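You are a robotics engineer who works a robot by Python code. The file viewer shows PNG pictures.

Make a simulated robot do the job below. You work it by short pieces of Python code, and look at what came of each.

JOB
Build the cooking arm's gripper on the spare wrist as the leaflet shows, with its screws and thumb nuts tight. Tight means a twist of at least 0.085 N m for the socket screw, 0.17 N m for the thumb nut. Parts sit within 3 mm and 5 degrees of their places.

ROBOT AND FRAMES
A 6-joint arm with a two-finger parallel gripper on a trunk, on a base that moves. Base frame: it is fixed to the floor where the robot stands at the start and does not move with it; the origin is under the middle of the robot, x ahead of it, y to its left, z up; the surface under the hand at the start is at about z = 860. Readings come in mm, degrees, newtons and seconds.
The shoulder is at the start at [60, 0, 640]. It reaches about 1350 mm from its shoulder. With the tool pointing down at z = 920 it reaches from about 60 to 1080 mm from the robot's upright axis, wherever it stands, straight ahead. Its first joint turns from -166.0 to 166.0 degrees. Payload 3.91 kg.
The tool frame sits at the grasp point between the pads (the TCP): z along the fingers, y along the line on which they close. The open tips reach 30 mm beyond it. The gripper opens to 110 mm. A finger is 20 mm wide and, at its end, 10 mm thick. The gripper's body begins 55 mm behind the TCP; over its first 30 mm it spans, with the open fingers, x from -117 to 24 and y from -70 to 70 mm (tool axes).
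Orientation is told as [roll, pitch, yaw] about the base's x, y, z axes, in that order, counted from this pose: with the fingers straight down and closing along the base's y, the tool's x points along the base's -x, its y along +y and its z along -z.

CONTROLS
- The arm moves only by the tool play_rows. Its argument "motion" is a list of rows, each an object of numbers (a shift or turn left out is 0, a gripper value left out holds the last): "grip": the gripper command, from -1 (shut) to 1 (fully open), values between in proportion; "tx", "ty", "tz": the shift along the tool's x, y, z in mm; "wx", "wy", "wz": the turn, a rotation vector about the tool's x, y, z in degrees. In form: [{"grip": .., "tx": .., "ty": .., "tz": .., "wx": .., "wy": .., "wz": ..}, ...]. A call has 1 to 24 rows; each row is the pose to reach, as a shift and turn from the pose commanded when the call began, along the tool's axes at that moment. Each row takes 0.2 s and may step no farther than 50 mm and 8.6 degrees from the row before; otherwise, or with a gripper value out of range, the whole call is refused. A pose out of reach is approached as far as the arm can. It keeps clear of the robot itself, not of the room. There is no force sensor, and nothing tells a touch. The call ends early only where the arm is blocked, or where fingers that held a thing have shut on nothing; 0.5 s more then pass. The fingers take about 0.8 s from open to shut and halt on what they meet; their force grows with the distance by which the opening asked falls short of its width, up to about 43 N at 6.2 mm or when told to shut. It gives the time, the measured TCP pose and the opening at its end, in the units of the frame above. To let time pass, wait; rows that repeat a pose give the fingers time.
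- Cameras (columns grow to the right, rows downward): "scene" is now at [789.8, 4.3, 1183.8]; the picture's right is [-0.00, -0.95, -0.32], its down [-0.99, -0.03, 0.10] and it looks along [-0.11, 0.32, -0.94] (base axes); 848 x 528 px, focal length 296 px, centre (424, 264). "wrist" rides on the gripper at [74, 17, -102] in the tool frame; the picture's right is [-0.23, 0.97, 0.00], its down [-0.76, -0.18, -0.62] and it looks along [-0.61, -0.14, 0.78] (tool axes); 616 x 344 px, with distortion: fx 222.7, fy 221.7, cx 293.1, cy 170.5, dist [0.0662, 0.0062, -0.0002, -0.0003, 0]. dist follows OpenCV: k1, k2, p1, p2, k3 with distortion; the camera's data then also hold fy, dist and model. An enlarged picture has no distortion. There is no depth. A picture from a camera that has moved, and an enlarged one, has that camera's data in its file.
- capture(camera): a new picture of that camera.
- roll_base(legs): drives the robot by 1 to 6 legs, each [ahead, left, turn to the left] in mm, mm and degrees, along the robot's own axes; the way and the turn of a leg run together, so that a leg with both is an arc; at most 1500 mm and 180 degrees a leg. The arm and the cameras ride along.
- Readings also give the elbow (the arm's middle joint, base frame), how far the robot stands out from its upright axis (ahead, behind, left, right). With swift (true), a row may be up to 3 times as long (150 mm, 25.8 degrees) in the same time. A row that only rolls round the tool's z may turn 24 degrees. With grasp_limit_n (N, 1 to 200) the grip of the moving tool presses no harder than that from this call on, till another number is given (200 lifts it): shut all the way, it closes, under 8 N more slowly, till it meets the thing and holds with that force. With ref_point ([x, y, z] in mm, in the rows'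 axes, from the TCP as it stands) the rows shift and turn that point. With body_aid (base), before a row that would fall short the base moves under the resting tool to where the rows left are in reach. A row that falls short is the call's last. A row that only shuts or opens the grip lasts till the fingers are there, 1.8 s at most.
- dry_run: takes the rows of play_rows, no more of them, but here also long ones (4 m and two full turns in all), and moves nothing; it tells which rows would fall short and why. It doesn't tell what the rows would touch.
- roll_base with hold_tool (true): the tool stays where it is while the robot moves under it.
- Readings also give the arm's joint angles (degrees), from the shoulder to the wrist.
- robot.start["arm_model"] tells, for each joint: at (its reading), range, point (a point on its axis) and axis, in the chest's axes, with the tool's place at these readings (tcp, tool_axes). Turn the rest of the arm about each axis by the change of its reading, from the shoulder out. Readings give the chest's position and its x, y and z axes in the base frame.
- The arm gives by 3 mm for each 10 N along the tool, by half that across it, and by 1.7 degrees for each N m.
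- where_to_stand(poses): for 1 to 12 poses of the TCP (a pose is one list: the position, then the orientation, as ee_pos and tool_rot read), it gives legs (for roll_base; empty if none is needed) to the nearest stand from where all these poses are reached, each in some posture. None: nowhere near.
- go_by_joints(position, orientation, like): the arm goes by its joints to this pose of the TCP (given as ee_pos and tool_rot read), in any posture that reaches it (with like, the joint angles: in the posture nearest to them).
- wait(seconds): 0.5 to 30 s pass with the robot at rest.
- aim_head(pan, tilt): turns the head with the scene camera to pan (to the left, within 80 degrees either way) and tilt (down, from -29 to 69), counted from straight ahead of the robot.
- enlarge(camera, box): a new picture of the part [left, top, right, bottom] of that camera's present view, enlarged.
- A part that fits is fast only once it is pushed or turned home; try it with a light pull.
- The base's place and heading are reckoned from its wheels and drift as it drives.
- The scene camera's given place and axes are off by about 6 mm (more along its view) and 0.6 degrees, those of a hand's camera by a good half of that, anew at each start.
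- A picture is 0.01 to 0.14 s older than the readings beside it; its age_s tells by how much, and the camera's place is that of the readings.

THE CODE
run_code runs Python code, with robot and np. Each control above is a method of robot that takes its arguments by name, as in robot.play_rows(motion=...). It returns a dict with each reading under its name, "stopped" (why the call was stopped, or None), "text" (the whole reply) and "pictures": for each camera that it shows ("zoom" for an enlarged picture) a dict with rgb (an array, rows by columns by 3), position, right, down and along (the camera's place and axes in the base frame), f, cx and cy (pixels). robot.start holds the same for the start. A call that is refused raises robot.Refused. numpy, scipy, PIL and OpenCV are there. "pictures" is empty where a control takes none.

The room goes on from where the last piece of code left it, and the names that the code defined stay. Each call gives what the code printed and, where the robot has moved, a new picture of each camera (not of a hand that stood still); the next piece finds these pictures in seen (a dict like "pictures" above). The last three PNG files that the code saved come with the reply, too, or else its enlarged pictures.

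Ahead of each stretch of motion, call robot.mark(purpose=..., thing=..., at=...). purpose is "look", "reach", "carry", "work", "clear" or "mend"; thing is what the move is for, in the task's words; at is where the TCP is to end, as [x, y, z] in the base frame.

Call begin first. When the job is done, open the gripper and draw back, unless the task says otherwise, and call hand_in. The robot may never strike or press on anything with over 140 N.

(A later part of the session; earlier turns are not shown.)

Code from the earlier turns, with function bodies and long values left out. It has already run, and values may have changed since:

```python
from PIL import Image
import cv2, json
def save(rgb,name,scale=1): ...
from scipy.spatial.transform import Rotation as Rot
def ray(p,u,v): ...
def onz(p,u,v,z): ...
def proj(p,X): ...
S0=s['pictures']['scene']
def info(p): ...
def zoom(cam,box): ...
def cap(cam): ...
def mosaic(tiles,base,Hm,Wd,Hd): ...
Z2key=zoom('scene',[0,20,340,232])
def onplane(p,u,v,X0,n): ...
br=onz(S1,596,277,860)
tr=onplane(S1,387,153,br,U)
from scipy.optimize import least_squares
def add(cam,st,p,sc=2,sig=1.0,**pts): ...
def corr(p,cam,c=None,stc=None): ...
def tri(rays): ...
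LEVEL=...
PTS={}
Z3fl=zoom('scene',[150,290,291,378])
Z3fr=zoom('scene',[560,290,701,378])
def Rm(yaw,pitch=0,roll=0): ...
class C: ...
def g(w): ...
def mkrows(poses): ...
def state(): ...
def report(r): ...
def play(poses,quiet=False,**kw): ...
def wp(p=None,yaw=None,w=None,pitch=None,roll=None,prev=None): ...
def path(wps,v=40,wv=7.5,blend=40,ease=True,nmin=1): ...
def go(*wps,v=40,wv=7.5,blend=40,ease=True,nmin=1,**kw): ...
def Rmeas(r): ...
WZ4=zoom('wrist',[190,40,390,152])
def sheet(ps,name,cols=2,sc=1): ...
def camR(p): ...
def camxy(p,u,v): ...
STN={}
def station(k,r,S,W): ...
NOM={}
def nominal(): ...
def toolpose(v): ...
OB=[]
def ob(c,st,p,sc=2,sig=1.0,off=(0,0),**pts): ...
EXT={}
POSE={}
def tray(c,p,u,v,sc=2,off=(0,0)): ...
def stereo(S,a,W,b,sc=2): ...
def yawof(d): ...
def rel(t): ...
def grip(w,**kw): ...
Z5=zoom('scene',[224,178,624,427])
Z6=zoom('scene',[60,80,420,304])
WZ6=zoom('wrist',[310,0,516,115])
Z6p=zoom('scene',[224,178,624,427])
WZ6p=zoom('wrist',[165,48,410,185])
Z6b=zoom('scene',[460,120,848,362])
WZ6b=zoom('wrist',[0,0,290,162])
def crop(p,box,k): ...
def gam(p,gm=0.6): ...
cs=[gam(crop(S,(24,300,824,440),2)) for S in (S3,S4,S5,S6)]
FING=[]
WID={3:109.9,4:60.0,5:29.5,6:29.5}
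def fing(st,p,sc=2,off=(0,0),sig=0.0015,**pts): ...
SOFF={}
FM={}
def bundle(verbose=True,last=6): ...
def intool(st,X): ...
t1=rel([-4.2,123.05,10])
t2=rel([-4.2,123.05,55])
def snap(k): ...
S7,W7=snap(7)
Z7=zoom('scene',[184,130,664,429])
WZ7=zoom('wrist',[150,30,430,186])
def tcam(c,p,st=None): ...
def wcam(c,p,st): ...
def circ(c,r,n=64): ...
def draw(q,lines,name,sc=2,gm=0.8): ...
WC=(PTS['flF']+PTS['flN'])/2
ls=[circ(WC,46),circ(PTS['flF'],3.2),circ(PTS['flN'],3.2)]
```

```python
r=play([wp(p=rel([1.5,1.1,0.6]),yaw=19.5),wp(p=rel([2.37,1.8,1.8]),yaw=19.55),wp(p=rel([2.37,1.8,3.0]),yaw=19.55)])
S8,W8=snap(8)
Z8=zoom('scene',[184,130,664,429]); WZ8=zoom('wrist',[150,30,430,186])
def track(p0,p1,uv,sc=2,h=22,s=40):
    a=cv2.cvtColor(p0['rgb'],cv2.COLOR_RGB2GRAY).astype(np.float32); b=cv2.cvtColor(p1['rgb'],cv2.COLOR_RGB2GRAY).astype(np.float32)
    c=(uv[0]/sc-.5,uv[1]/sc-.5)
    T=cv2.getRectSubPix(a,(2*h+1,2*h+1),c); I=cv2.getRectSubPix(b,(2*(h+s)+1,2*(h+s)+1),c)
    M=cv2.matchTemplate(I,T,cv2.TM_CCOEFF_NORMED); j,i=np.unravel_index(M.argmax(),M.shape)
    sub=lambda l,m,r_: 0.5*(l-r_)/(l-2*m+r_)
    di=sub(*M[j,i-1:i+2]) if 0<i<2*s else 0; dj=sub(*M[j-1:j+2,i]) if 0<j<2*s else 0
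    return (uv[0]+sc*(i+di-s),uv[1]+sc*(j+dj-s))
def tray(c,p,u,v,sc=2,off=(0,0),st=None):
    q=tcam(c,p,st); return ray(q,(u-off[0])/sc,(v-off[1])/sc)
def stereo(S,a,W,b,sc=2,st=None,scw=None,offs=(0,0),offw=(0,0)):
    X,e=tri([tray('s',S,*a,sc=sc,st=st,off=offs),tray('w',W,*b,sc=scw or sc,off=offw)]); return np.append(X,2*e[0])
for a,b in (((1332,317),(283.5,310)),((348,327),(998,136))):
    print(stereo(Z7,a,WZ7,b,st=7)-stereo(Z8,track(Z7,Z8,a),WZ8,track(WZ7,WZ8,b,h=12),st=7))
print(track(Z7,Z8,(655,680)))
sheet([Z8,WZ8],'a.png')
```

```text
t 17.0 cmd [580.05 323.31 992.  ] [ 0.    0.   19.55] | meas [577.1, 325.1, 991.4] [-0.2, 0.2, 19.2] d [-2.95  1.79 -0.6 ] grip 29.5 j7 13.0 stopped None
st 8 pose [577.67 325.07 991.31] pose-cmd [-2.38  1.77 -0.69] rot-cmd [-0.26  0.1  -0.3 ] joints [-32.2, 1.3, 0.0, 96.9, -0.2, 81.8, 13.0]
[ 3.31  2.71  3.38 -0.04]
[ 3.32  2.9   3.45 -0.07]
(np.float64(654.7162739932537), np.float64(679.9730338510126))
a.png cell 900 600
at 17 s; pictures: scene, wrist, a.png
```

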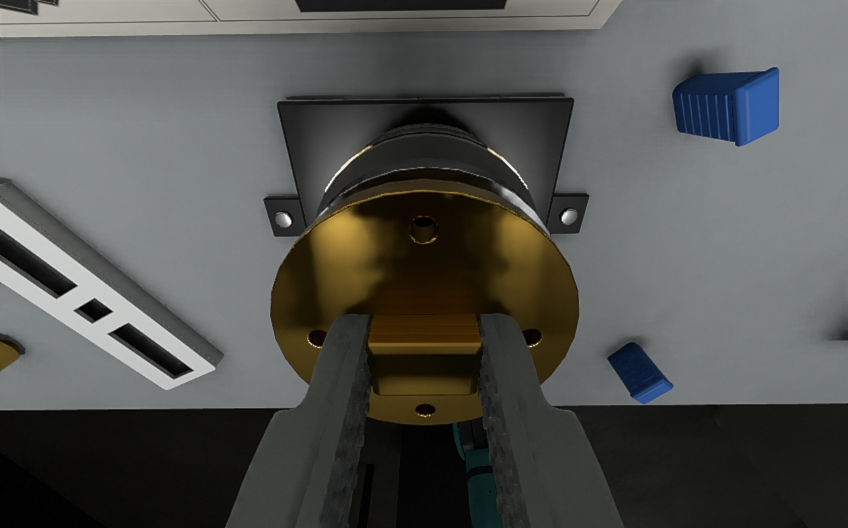

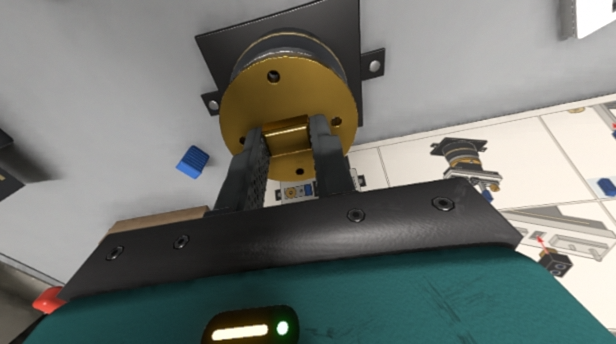

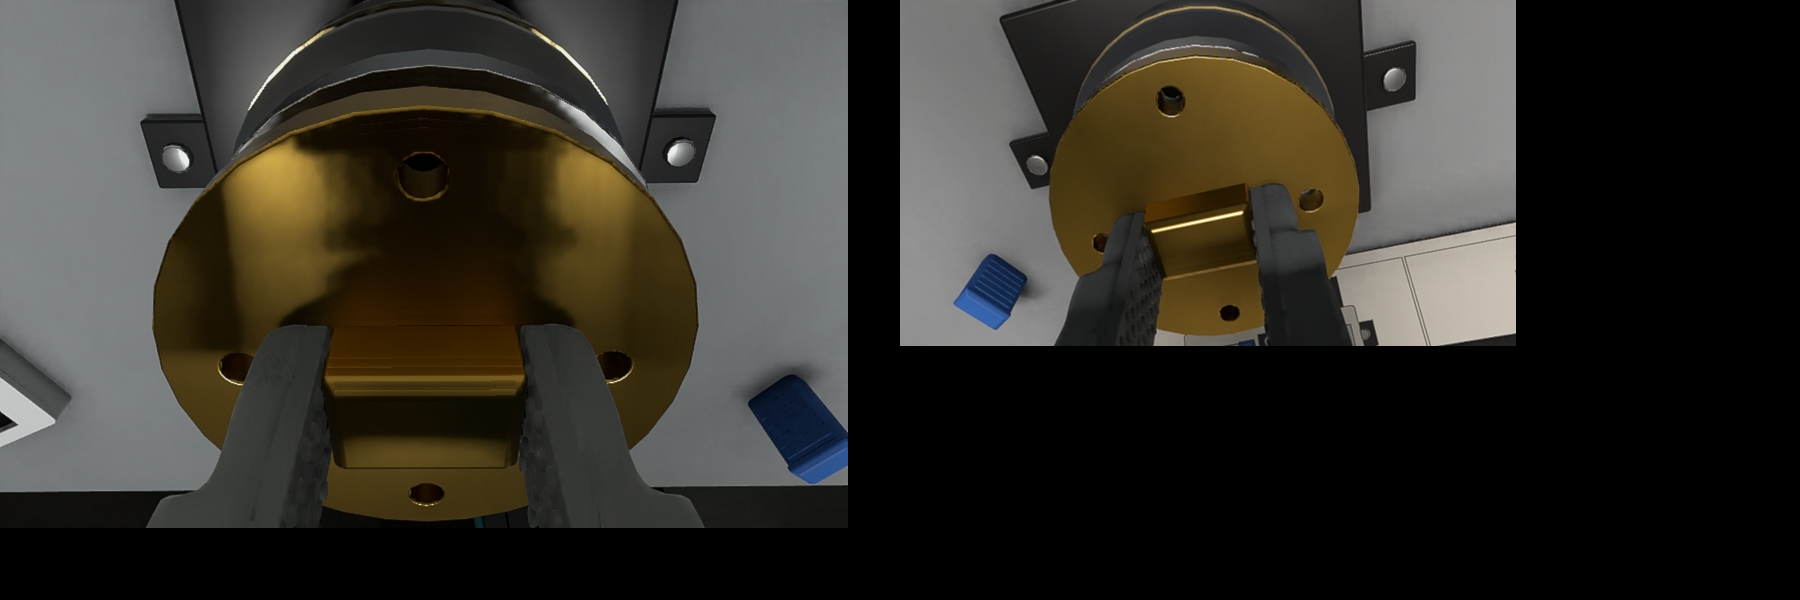

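```python
AM=robot.start['arm_model']; JI=[0,1,3,4,5,6]
def fk(q):
    p=np.array(AM['tcp'],float); R=np.array(AM['tool_axes'],float).T
    for j in JI[::-1]:
        a=np.array(AM['axis'][j]); Q=Rot.from_rotvec(a/np.linalg.norm(a)*np.radians(q[j]-AM['at'][j])).as_matrix()
        p=AM['point'][j]+Q@(p-AM['point'][j]); R=Q@R
    A=np.array([[1.0, 0.0, -0.0034], [0.0, 1.0, 0.0001], [0.0034, -0.0001, 1.0]]).T
    return A@p+[62.2,0.9,640.1],A@R
print(fk(AM['at']))
def ik(p,R,q0):
    def f(x):
        q=np.zeros(7); q[JI]=x; pp,RR=fk(q); return np.concatenate([pp-p,300*Rot.from_matrix(RR@R.T).as_rotvec()])
    return least_squares(f,np.array(q0)[JI]).x
JR={3:[2.44, 4.45, 0.0, 76.98, 0.0, 98.43, -2.44],4:[2.8, 22.5, 0.0, 71.8, 0.0, 85.5, -57.2],5:[2.6, 23.1, 0.0, 77.6, 0.1, 78.9, -56.9],6:[-20.3, -0.4, 0.0, 92.6, 0.0, 87.8, 0.6],7:[-31.9, 1.5, 0.0, 96.3, -0.2, 82.2, 12.7],8:[-32.2, 1.3, 0.0, 96.9, -0.2, 81.8, 13.0]}
for k,q in JR.items():
    c=STN[k]['cmd']; x=ik(c[:3],Rm(*c[3:6]),q); y=ik(*POSE[k],q)
    print(k,'cmdq',x,'read-cmd',np.array(q)[JI]-x,'true-cmd',y-x)
```

```text
(array([ 686.34,  -25.65, 1150.38]), array([[-1., -0.,  0.],
       [ 0.,  1., -0.],
       [-0., -0., -1.]]))
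3 cmdq [ 2.59  4.92 76.75 -0.   98.33 -2.59] read-cmd [-0.15 -0.47  0.23  0.    0.1   0.15] true-cmd [-0.07 -0.07  0.18  0.01 -0.03  0.03]
4 cmdq [  2.78  23.39  71.06   0.    85.54 -57.28] read-cmd [ 0.02 -0.89  0.74 -0.   -0.04  0.08] true-cmd [ 0.09 -0.25  0.37 -0.04  0.03  0.03]
5 cmdq [  2.67  24.02  76.74   0.    79.23 -57.18] read-cmd [-0.07 -0.92  0.86  0.1  -0.33  0.28] true-cmd [-0.06 -0.25  0.43  0.1  -0.28  0.21]
6 cmdq [-20.01   0.09  92.49  -0.    87.42   0.51] read-cmd [-0.29 -0.49  0.11  0.    0.38  0.09] true-cmd [-0.22 -0.22  0.09  0.11  0.17 -0.  ]
7 cmdq [-31.57   1.86  96.28   0.    81.86  12.22] read-cmd [-0.33 -0.36  0.02 -0.2   0.34  0.48] true-cmd [-0.17  0.03 -0.   -0.16  0.13  0.3 ]
8 cmdq [-31.79   1.69  96.78   0.    81.53  12.23] read-cmd [-0.41 -0.39  0.12 -0.2   0.27  0.77] true-cmd [-0.32 -0.02  0.1  -0.17  0.15  0.64]
at 17 s; pictures: none, as the robot has not moved
```

```python
r=play([wp(p=rel([-0.8,-0.85,0.0]),yaw=19.7),wp(p=rel([-0.8,-0.85,1.5]),yaw=19.7),wp(p=rel([-0.8,-0.85,3.2]),yaw=19.7),wp(p=rel([-0.8,-0.85,5]),yaw=19.7)])
S9,W9=snap(9)
Z9=zoom('scene',[184,130,664,429]); WZ9=zoom('wrist',[150,30,430,186])
for a,b in (((1332,317),(283.5,310)),((348,327),(998,136))):
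    print(stereo(Z7,a,WZ7,b,st=7)-stereo(Z9,track(Z7,Z9,a),WZ9,track(WZ7,WZ9,b,h=12),st=7))
sheet([Z9,WZ9],'a.png')
```

```text
t 18.1 cmd [581.09 322.77 987.  ] [ 0.   0.  19.7] | meas [580.3, 324.0, 987.5] [-0.2, 0.2, 19.7] d [-0.79  1.23  0.5 ] grip 29.5 j7 12.4 stopped None
st 9 pose [579.63 324.23 987.51] pose-cmd [-1.46  1.45  0.51] rot-cmd [-0.26  0.11  0.02] joints [-32.1, 1.4, 0.0, 97.2, -0.2, 81.4, 12.4]
[ 1.56  1.51  7.48 -0.12]
[ 2.97  1.55  7.51 -0.1 ]
a.png cell 900 600
at 18 s; pictures: scene, wrist, a.png
```

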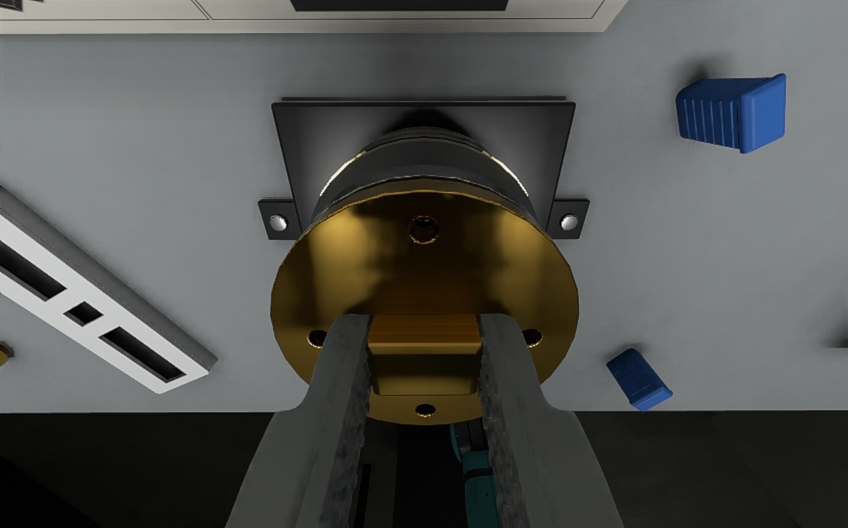

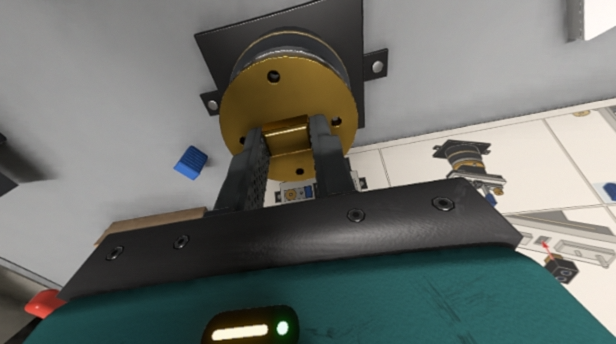

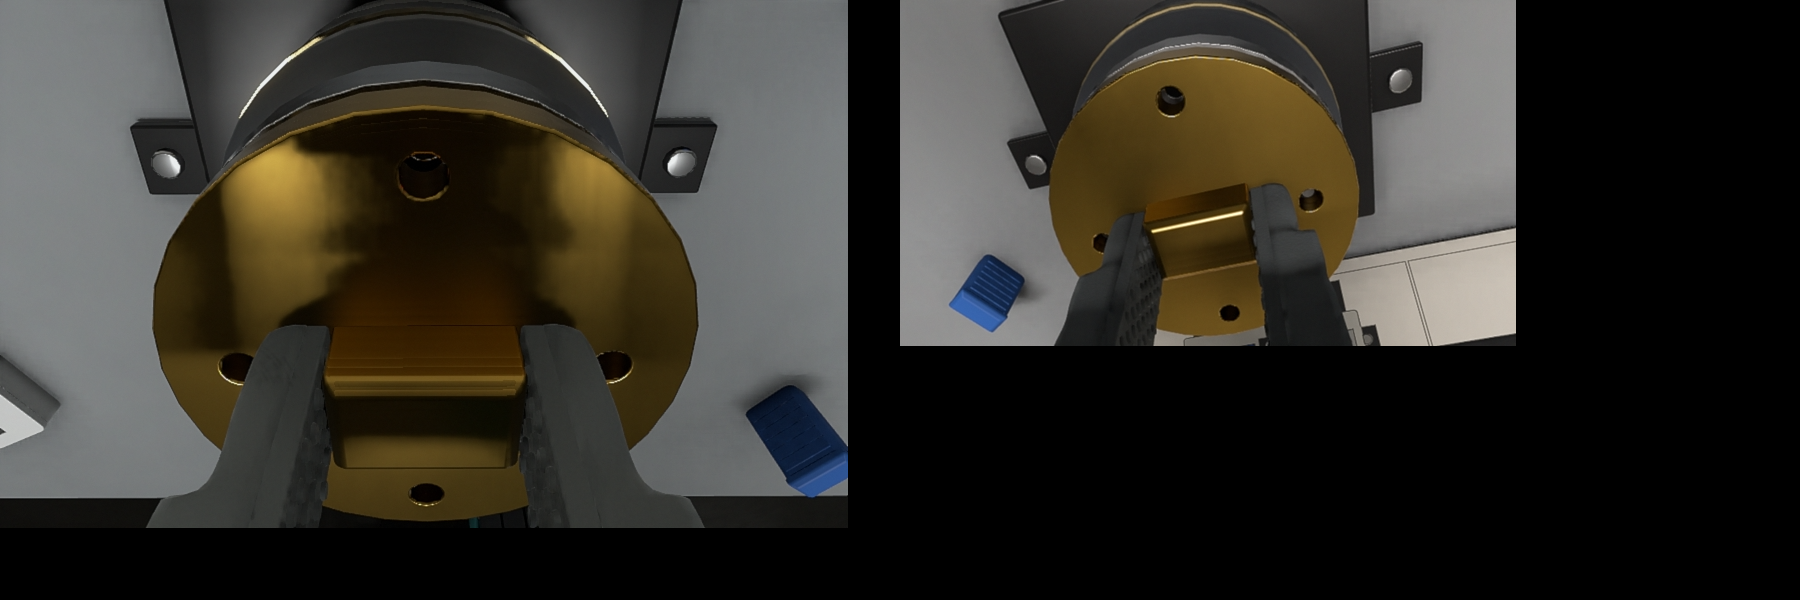

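```python
robot.mark(purpose='work',thing='adapter plate',at=rel([0,0,4]).tolist())
r=play([wp(p=rel([0,0,z]),yaw=19.6) for z in (2.5,5,7.5)])
S10,W10=snap(10)
Z10=zoom('scene',[184,130,664,429]); WZ10=zoom('wrist',[150,30,430,186])
for a,b in (((1332,317),(283.5,310)),((348,327),(998,136))):
    print(stereo(Z7,a,WZ7,b,st=7)-stereo(Z10,track(Z7,Z10,a),WZ10,track(WZ7,WZ10,b,h=12),st=7))
sheet([Z10,WZ10],'a.png')
```

```text
t 18.9 cmd [581.09 322.77 979.5 ] [ 0.   0.  19.6] | meas [577.5, 324.1, 982.9] [-0.1, -0.3, 19.7] d [-3.59  1.33  3.4 ] grip 29.5 j7 12.4 stopped None
st 10 pose [578.66 324.24 983.19] pose-cmd [-2.43  1.47  3.69] rot-cmd [-0.   -0.23  0.12] joints [-32.1, 1.3, 0.0, 97.8, -0.2, 80.6, 12.4]
[ 1.39  1.93 11.76 -0.11]
[ 2.84  2.02 11.5  -0.12]
a.png cell 900 600
at 19 s; pictures: scene, wrist, a.png
```

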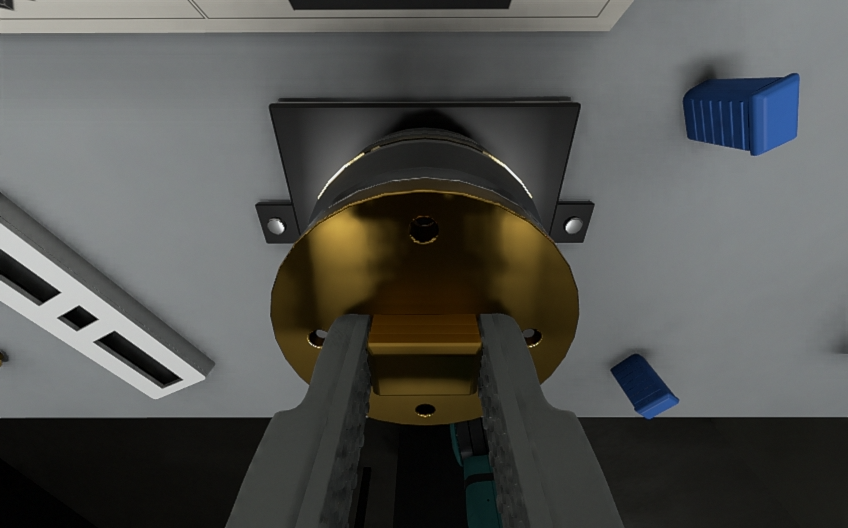

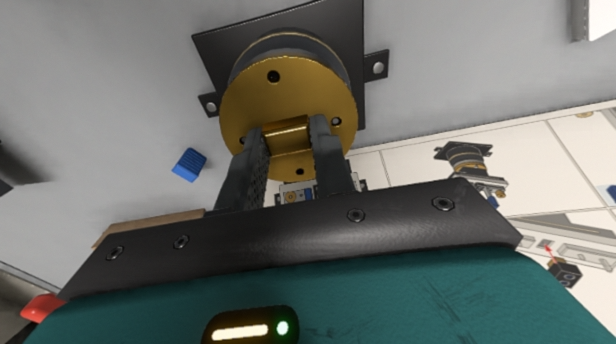

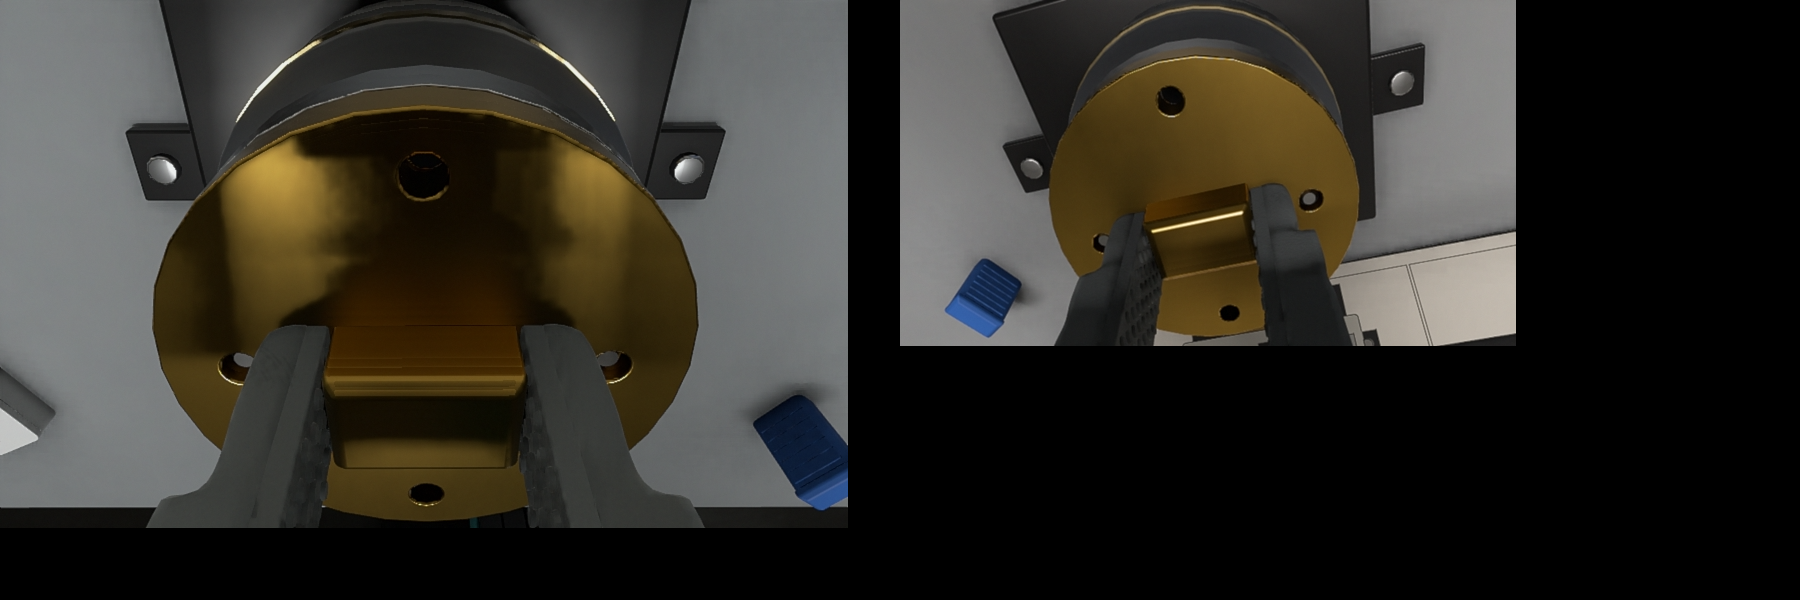

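```python
from scipy.spatial import cKDTree
a=np.radians(19.5); V=np.array([np.cos(a),np.sin(a),0]); U=np.array([-np.sin(a),np.cos(a),0]); Zv=np.array([0,0,1.])
def boxpts(c,ax,h,st=6):
    g_=[np.linspace(-x,x,max(2,int(2*x/st)+1)) for x in h]; P=np.stack(np.meshgrid(*g_,indexing='ij'),-1).reshape(-1,3)
    P=P[(np.abs(np.abs(P)-np.array(h))<1e-6).any(1)]; return np.array(c)+P@np.array(ax)
sph=Rot.random(150,random_state=0).apply([0,0,1])
def handpts(w):
    L=[boxpts([0,0,-130],np.eye(3),[30,75,75],8)]
    for t in np.linspace(0,1.25,9): L.append(np.array([-70,0,-50])*(1-t)+np.array([-110,0,-131])*t+24*sph)
    L+= [np.array([76,18,-108])+24*sph,np.array([50,12,-120])+24*sph]
    for sg in (1,-1): L+=[boxpts([0,sg*(w/2+10),-27],np.eye(3),[12,10,28]),boxpts([0,sg*(w/2+5),15],np.eye(3),[10,5,15])]
    return np.concatenate(L)
lb=onz(wcam('s',S7,7),590,40,860); print(lb)
up=(tr-br)/np.linalg.norm(tr-br); up=up-U*(up@U); nrm=np.cross(U,up)
OBST={'leaflet':boxpts(lb+U*210+up*152,[U,up,nrm],[210,152,2]),
      'key':boxpts([834,110,968],[V,U,Zv],[46,9,13],4),
      'card2':boxpts(np.array([938.6,-142.4,860])-U*210+up*152,[U,up,nrm],[210,152,2]),
      'wall':boxpts(np.array([923,507,1100]),[U,Zv,V],[600,250,1],15)}
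def clear(P,extra=None):
    P=np.vstack([state(),P]); Q=[]
    for a_,b_ in zip(P[:-1],P[1:]): Q+=[a_+(b_-a_)*t for t in (0.33,0.66,1)]
    out={}
    for n,o in OBST.items():
        T=cKDTree(o); best=(1e9,0)
        for i,q in enumerate(Q):
            H=handpts(q[6]) 
            if extra is not None: H=np.vstack([H,extra])
            d=T.query(q[:3]+H@Rm(*q[3:6]).T,distance_upper_bound=120)[0].min()
            if d<best[0]: best=(round(float(d)),i//3)
        if best[0]<1e8: out[n]=best
    print('rows',len(P)-1,'clearance',out); return min([v[0] for v in out.values()]+[999])
sc1=PTS['sc1'].copy()
P0=[wp(p=rel([0,0,-3]),w=42)]
P=path([dict(p=[581,323,1030],w=42),dict(p=[665,165,1030],w=30,yaw=19.5),dict(p=[sc1[0]+2,sc1[1]-1,1010]),dict(p=[sc1[0]+2,sc1[1]-1,958])],blend=45)
P[:,6]=np.where(np.arange(len(P))<3,42,P[:,6])
print(P[:5]); m=clear(P)
if m>12:
    robot.mark(purpose='clear',thing='adapter plate',at=[581,323,1030]); play(P0)
    robot.mark(purpose='reach',thing='socket screw',at=[sc1[0],sc1[1],937]); play(P)
    S11,W11=snap(11)
```

```text
[684.81 278.11 860.  ]
[[ 581.06  322.84  994.84   19.6     0.      0.     42.  ]
 [ 585.35  314.8  1022.39   19.59    0.      0.     42.  ]
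 [ 602.75  282.09 1030.     19.57    0.      0.     42.  ]
 [ 620.76  248.22 1030.     19.55    0.      0.     36.32]
 [ 638.77  214.35 1030.     19.53    0.      0.     33.75]]
rows 12 clearance {'leaflet': (41, 9), 'key': (33, 11), 'wall': (70, 10)}
t 19.5 cmd [581.09 322.77 982.5 ] [ 0.   0.  19.6] | meas [577.5, 324.6, 982.4] [-0.1, -0.2, 19.7] d [-3.59  1.83 -0.1 ] grip 42.6 j7 12.5 stopped None
t 22.4 cmd [805.19 195.84 958.  ] [ 0.   0.  19.5] | meas [802.0, 197.6, 958.3] [-0.3, 0.1, 19.7] d [-3.19  1.76  0.3 ] grip 29.6 j7 -4.7 stopped None
st 11 pose [802.19 197.76 958.81] pose-cmd [-3.    1.93  0.81] rot-cmd [-0.25  0.    0.22] joints [-15.0, 16.7, 0.0, 80.9, -0.3, 82.2, -4.7]
at 22 s; pictures: scene, wrist
```

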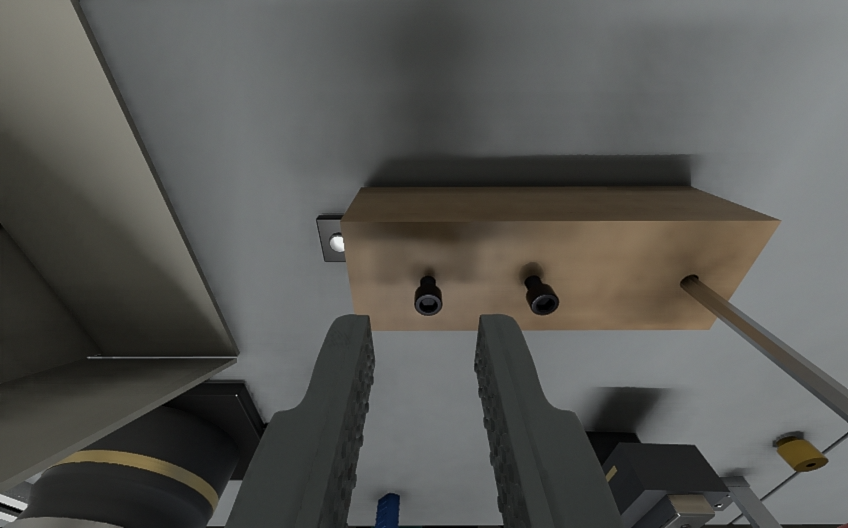

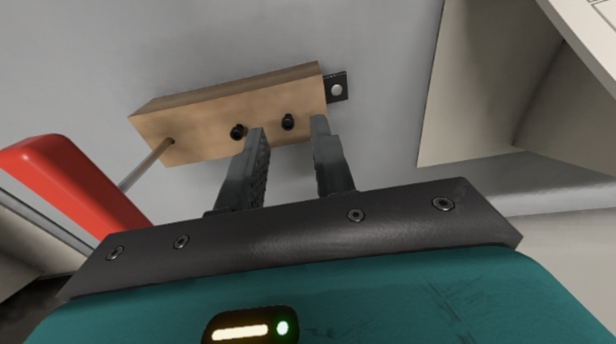

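```python
Z11=zoom('scene',[250,200,610,424]); WZ11=zoom('wrist',[215,60,375,150]); WZ11k=zoom('wrist',[0,105,250,245]); Z11k=zoom('scene',[500,195,848,412])
save(gam(Z11,.7)['rgb'],'a.png',2); save(gam(WZ11,.7)['rgb'],'b.png',2); save(WZ11k['rgb'],'c.png',2)
```

```text
at 22 s; pictures: a.png, b.png, c.png
```

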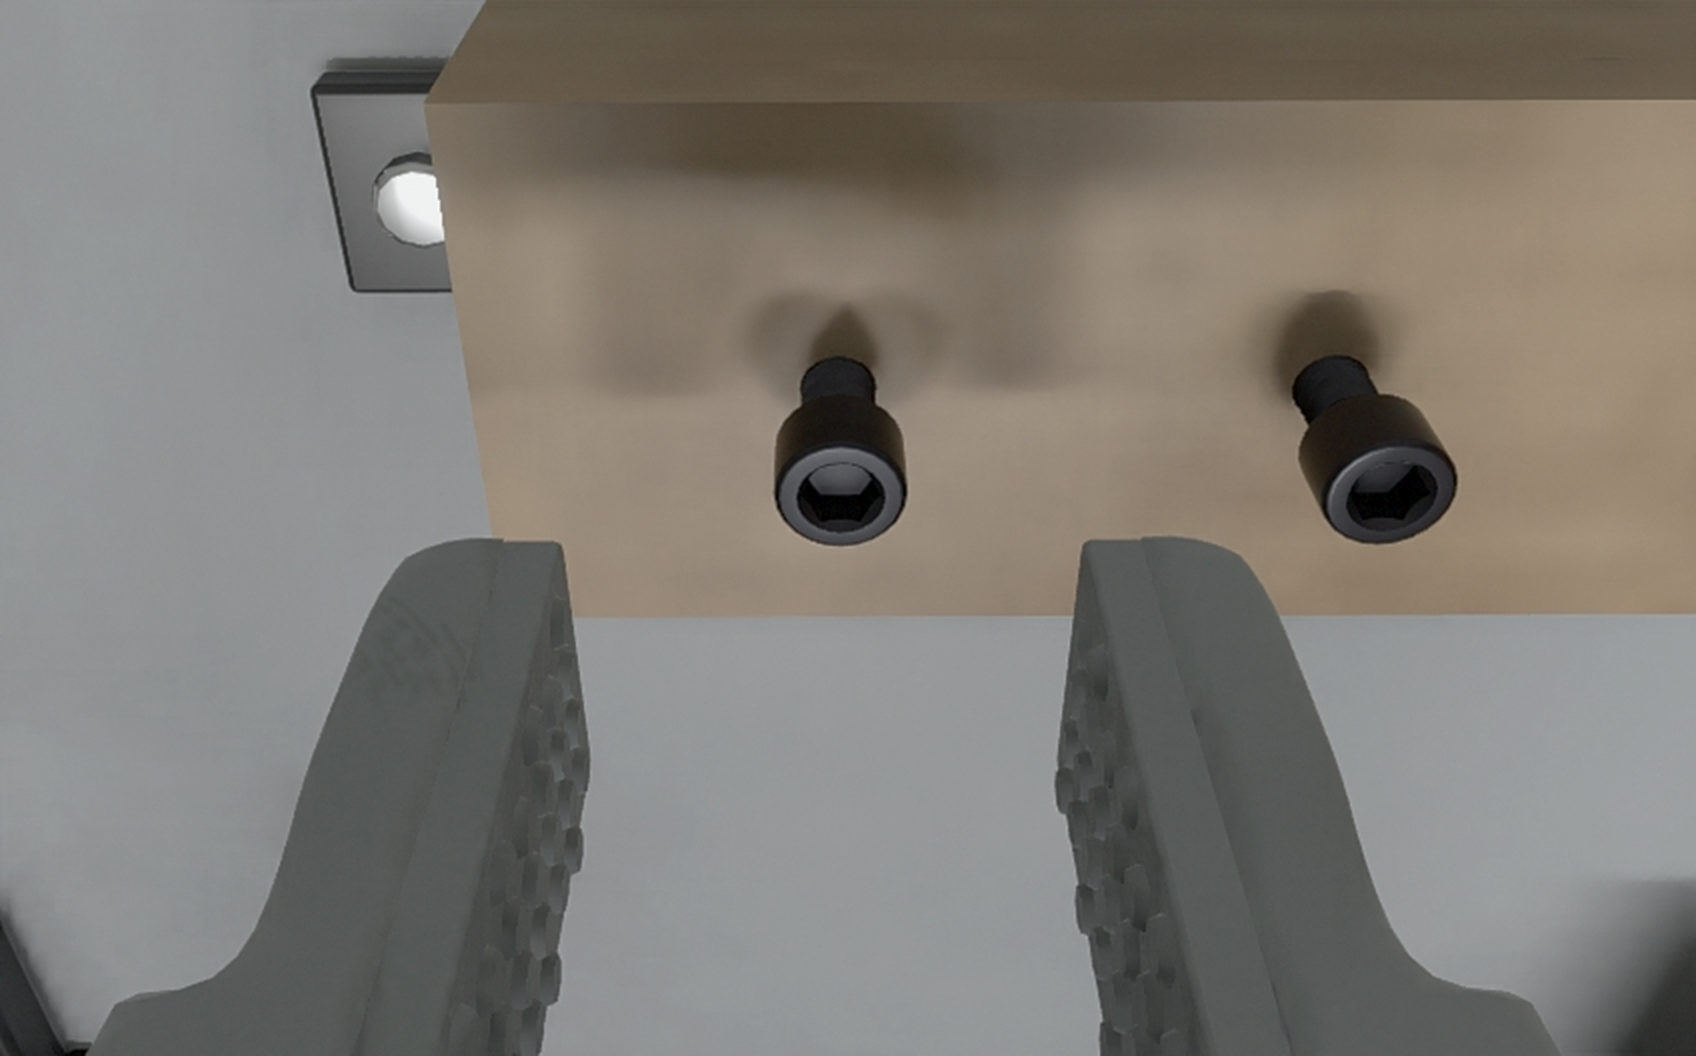

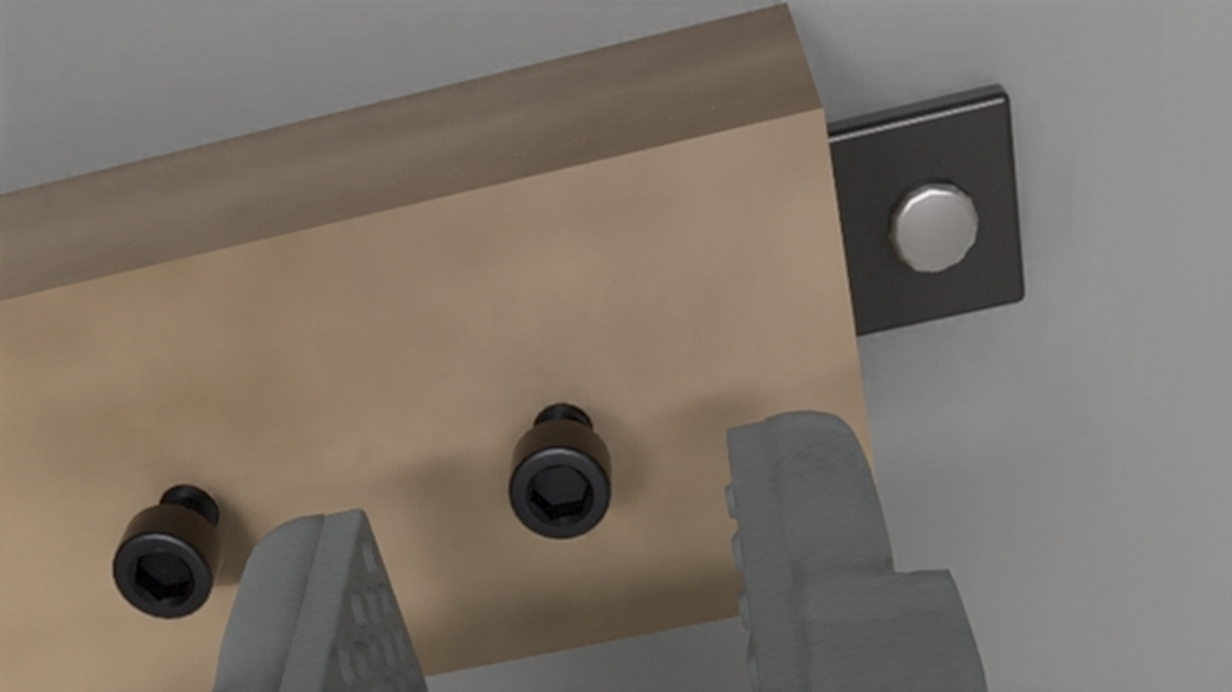

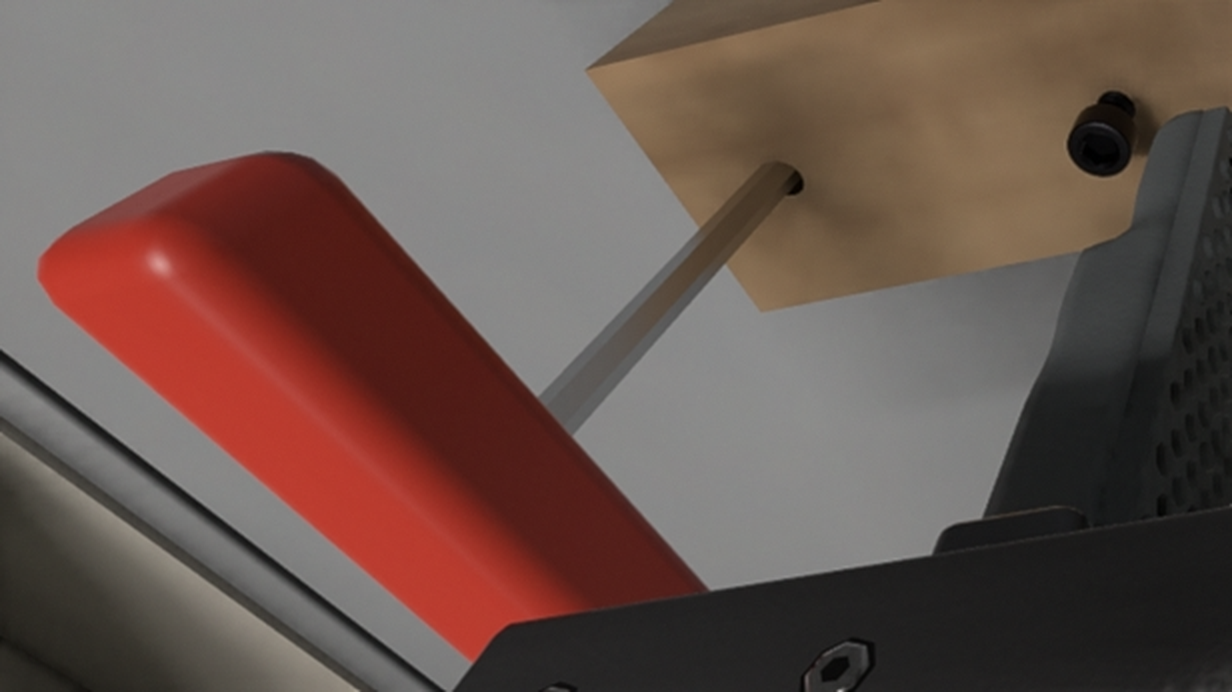

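```python
ob('s',11,Z11,sig=.7,sc1=(841,496),sc2=(1388,494),ktFL=(425,102))
ob('w',11,WZ11,sig=.7,sc1=(560,493),sc2=(163,575),ktNL=(823,108))
ob('w',11,WZ11k,sig=.7,ktNR=(586,70),ktFR=(762,312))
ob('s',11,S11,sc=1,sig=.7,ktFR=(781,220),ktNR=(710,329.5),nut1=(811,464.5),bFL=(643,491))
fing(11,Z11,2,nL=(559,543),nR=(1085,541),fL=(590,768),fR=(1059,762),sL=(124,999),sR=(1524,997))
WF=[(camxy(WZ11,362/2,510/2),-1,29.6),(camxy(WZ11,728/2,429/2),1,29.6),(camxy(WZ4,308/2,560/2),-1,60.),(camxy(WZ4,884/2,434/2),1,60.)]
import inspect
def bundle(verbose=True,last=6):
    nominal()
    names=sorted({o[2] for o in OB}); names=[n for n in names if len({(o[0],o[1]) for o in OB if o[2]==n})>=2]
    obs=[o for o in OB if o[2] in names]; sts=sorted({o[1] for o in obs}); cams=['s','w','s0','s1','s2']
    TP=[toolpose(STN[k]) for k in sts]; Tp=np.array([t[0] for t in TP]); TR=np.array([t[1] for t in TP])
    Np=np.array([NOM[c][0] for c in cams]); NR=np.array([NOM[c][1] for c in cams])
    ci=np.array([cams.index(o[0]) for o in obs]); si=np.array([sts.index(o[1]) for o in obs]); ni=np.array([names.index(o[2]) for o in obs])
    xy=np.array([o[3] for o in obs]); w=1/np.array([o[4] for o in obs]); ns=len(sts); B=36+9*ns
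    FG=[f for f in FING if f[0] in sts]; fs=np.array([sts.index(f[0]) for f in FG]); fk=np.array(['nfs'.index(f[1]) for f in FG]); fsg=np.array([f[2] for f in FG]); fxy=np.array([f[3] for f in FG]); fw=1/np.array([f[4] for f in FG]); fwid=np.array([WID[f[0]] for f in FG])
    rv=lambda a: Rot.from_rotvec(np.radians(a)).as_matrix()
    def unpack(x):
        c=x[:30].reshape(5,6); st=x[36:B].reshape(ns,9)
        return c,st,Np+np.einsum('nij,nj->ni',NR,c[:,:3]),NR@rv(c[:,3:]),Tp+st[:,:3],rv(st[:,3:6])@TR,x[B:].reshape(-1,3)
    LV=[[names.index(n) for n in gp if n in names] for gp in LEVEL]
    def res(x):
        c,st,Ep,ER,Sp,SR,X=unpack(x)
        Xt=np.einsum('nji,nj->ni',SR[si],X[ni]-Sp[si]); d=np.einsum('nji,nj->ni',ER[ci],Xt-Ep[ci]-st[si,6:]*(ci==0)[:,None])
        r=[((d[:,:2]/d[:,2:]-xy)*w[:,None]).ravel(),c[0]/[4,4,7,.5,.5,.5],c[1]/[2.5,2.5,4,.3,.3,.3],((c[2:]-c[0])/[1,1,1,.12,.12,.12]).ravel(),(st/[.4,.4,.4,.05,.05,.05,.6,.6,.3]).ravel()]
        tip=x[30:33]; r.append((tip-[9.8,0.3,29.8])/[1.5,.7,.5]); r.append((x[33:36]-[-10,20,0])/20)
        F=np.array([tip*[-1,1,1],tip,x[33:36]])[fk].copy(); F[:,1]=(F[:,1]+fwid/2)*fsg
        dd=(F-Ep[0]-st[fs,6:])@ER[0]; r.append(((dd[:,:2]/dd[:,2:]-fxy)*fw[:,None]).ravel())
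        for q,sg,wd in WF:
            dd=(np.array([tip[0],sg*(tip[1]+wd/2),tip[2]])-Ep[1])@ER[1]; r.append((dd[:2]/dd[2]-q)/0.001)
        for gp in LV:
            if len(gp)>1: z=X[gp,2]; r.append((z-z.mean())/0.1)
        return np.concatenate(r)
    x0=np.zeros(B+3*len(names)); x0[30:36]=[10,0,30,-10,20,0]
    c,st,Ep,ER,Sp,SR,X=unpack(x0)
    for j,n in enumerate(names):
        rs=[]
        for i in np.where(ni==j)[0]:
            d=SR[si[i]]@ER[ci[i]]@np.append(xy[i],1); rs.append((Sp[si[i]]+SR[si[i]]@Ep[ci[i]],d/np.linalg.norm(d)))
        x0[B+3*j:B+3+3*j]=tri(rs)[0]
    sol=least_squares(res,x0); sol=least_squares(res,sol.x,loss='soft_l1',f_scale=2,max_nfev=10)
    sd=np.sqrt(np.diag(np.linalg.pinv(sol.jac.T@sol.jac)))
    c,st,Ep,ER,Sp,SR,X=unpack(sol.x)
    for k,cc in enumerate(cams): EXT[cc]=(Ep[k],ER[k])
    for k,ss in enumerate(sts): POSE[ss]=(Sp[k],SR[k]); SOFF[ss]=st[k,6:]
    for n,x in zip(names,X): PTS[n]=x
    FM.update(n=sol.x[30:33]*[-1,1,1],f=sol.x[30:33],s=sol.x[33:36])
    rr=sol.fun[:2*len(obs)].reshape(-1,2)
    print('rms %.2f'%np.sqrt((rr**2).mean()),'tip',sol.x[30:36]); print('s',Ep[0],c[0],sd[:6]); print('w',Ep[1],c[1],sd[6:12])
    for ss,q in list(zip(sts,st))[-last:]: print(' st',ss,q,'pose-cmd',POSE[ss][0]-STN[ss]['cmd'][:3])
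    for o,r_ in zip(obs,rr):
        if np.abs(r_).max()>2.4: print('  out',o[:3],r_)
    for n,x,e in zip(names,X,sd[B:].reshape(-1,3)):
        if verbose is True or (verbose and n in verbose): print(n,x,e)
bundle(['sc1','sc2','flF','flN','ktNL'])
for k in ('sc1','sc2','ktNL','ktFL'): print(k,intool(11,k))
q=tcam('s',Z11,11); z=intool(11,'sc1')[2]
print('head dia',np.linalg.norm(onz(q,775/2,490/2,z+.5)-onz(q,908/2,490/2,z+.5)),'hole',np.linalg.norm(onz(q,801/2,385/2,z+13.5)-onz(q,876/2,385/2,z+13.5)))
print('key top near',tri([ray(wcam('s0',S0,3),806/2,448/2),ray(wcam('s2',Z2key,3),335/2,855/2),ray(wcam('w',WZ11k,11),100/2,283/2)]))
print('key hole',onz(wcam('s',S11,11),690,284,900.2))
for zz in (980,): print(onz(wcam('s0',S0,3),742/2,250/2,zz),onz(wcam('s0',S0,3),806/2,448/2,zz))
```

```text
rms 0.48 tip [  9.54   0.84  29.56 -10.82  13.87  -0.11]
s [-64.77  -0.59 -34.66] [ 0.31 -5.63 -3.11 -0.76 -0.35  0.22] [0.25 0.33 0.45 0.06 0.05 0.04]
w [  71.93   19.41 -103.57] [ 2.84  2.4  -0.21  0.05  0.05  0.06] [0.13 0.35 0.4  0.06 0.04 0.06]
 st 3 [-0.56  0.36 -0.57 -0.02  0.04  0.03  0.54  0.13  0.01] pose-cmd [-0.95  0.84 -1.14]
 st 4 [ 0.16 -0.19  0.44  0.03  0.   -0.   -0.74 -0.01  0.04] pose-cmd [-3.08 -1.5   0.02]
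 st 5 [ 0.46 -0.15 -0.12  0.   -0.01 -0.   -0.74 -0.03 -0.09] pose-cmd [-2.24  1.08 -0.41]
 st 6 [-0.15  0.18 -0.01  0.02  0.01 -0.03  0.11  0.16 -0.09] pose-cmd [-3.35  1.59  1.22]
 st 7 [ 0.03 -0.11  0.13 -0.   -0.   -0.    0.16  0.21  0.07] pose-cmd [-1.03  0.93 -0.36]
 st 11 [ 0.03 -0.06  0.08 -0.    0.    0.02  0.16  0.22  0.18] pose-cmd [-2.97  1.86  0.89]
  out ('s', 11, 'bFL') [ 3.22 -1.46]
flF [611.86 335.64 941.93] [0.33 0.37 0.6 ]
flN [544.07 311.68 941.93] [0.36 0.36 0.6 ]
ktNL [769.63 216.45 899.72] [0.25 0.29 0.54]
sc1 [803.13 196.5  913.67] [0.23 0.26 0.53]
sc2 [816.42 158.89 913.59] [0.23 0.25 0.53]
sc1 [-0.53 -1.24 45.23]
sc2 [ -0.33 -41.14  45.47]
ktNL [24.25 28.9  59.08]
ktFL [-25.61  28.58  59.02]
head dia 9.700615676999806 hole 6.060069582128053
key top near (array([797.42,  87.44, 984.68]), [0.4487160773910539, 0.6551122329104527, 0.37135389450548006])
key hole [835.81 101.54 900.2 ]
[870.5  114.55 980.  ] [797.43  89.89 980.  ]
at 22 s; pictures: none, as the robot has not moved
```

```python
tgt=rel([-0.4,-0.8,22.2])
robot.mark(purpose='reach',thing='socket screw',at=tgt.tolist())
r=go(dict(p=tgt,w=20),v=14)
S12,W12=snap(12)
BS=[304,230,544,380]; BW=[230,85,350,152]
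Z12=zoom('scene',BS); WZ12=zoom('wrist',BW); sheet([gam(Z12,.7),gam(WZ12,.7)],'a.png')
```

```text
t 23.5 cmd [805.83 195.22 935.8 ] [ 0.   0.  19.5] | meas [803.5, 194.2, 936.0] [-0.3, 0.2, 19.7] d [-2.33 -1.02  0.2 ] grip 21.5 j7 -4.9 stopped None
st 12 pose [803.15 195.29 936.04] pose-cmd [-2.68  0.08  0.24] rot-cmd [-0.32  0.09  0.21] joints [-14.8, 16.9, 0.0, 82.9, -0.3, 80.1, -4.9]
a.png cell 900 600
at 23 s; pictures: scene, wrist, a.png
```

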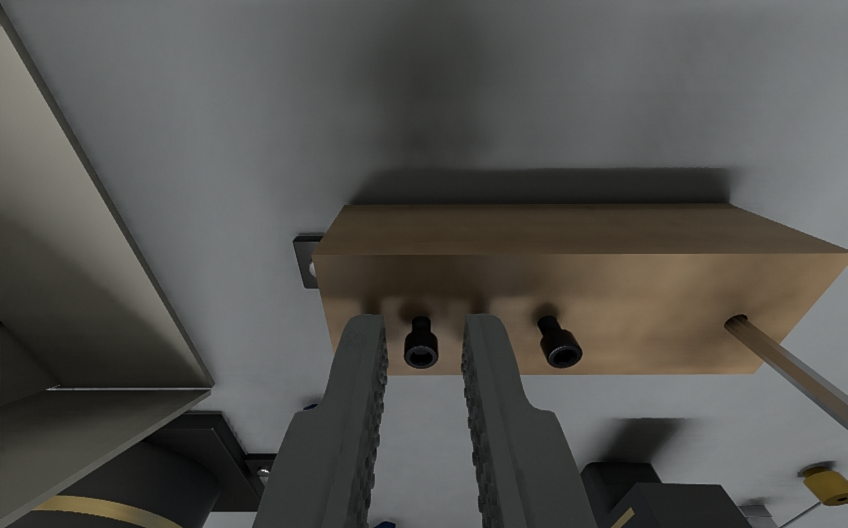

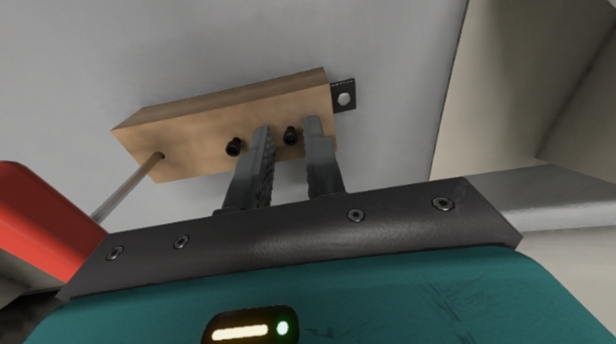

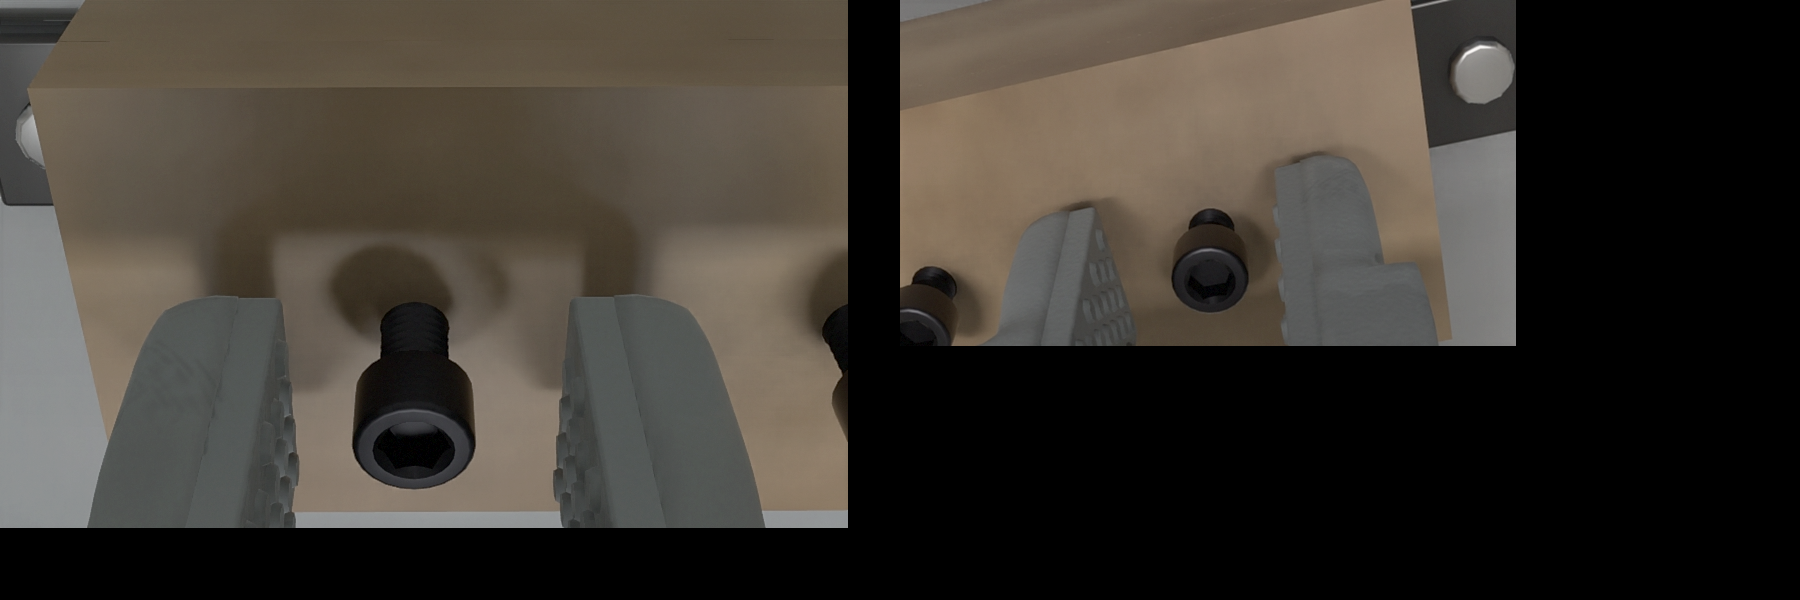

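```python
SOFF[12]=SOFF[11]
print(stereo(Z12,(414,448),WZ12,(1210,280),sc=1,st=12,offw=(900,0)))
grip(0)
robot.mark(purpose='carry',thing='socket screw',at=[544,311.7,990])
r=play([wp(p=rel([0,0,-z])) for z in (3,8,15,25,36,45)])
S13,W13=snap(13)
Z13=zoom('scene',BS); WZ13=zoom('wrist',BW); save(gam(Z13,.7)['rgb'],'a.png',2); save(gam(WZ13,.7)['rgb'],'b.png',2)
```

```text
[-0.23  0.99 22.74  0.03]
t 24.0 cmd [805.83 195.22 935.8 ] [ 0.   0.  19.5] | meas [803.6, 194.2, 935.8] [0.2, 0.3, 19.7] d [-2.23 -1.02  0.  ] grip 8.7 j7 -5.0 stopped None
t 25.6 cmd [805.83 195.22 980.8 ] [ 0.   0.  19.5] | meas [802.1, 195.0, 980.2] [0.2, 0.2, 19.7] d [-3.73 -0.22 -0.6 ] grip 8.7 j7 -5.0 stopped None
st 13 pose [802.45 195.34 979.71] pose-cmd [-3.38  0.12 -1.09] rot-cmd [0.08 0.26 0.2 ] joints [-14.7, 16.7, 0.0, 78.8, 0.1, 84.6, -5.0]
at 26 s; pictures: scene, wrist, a.png, b.png
```

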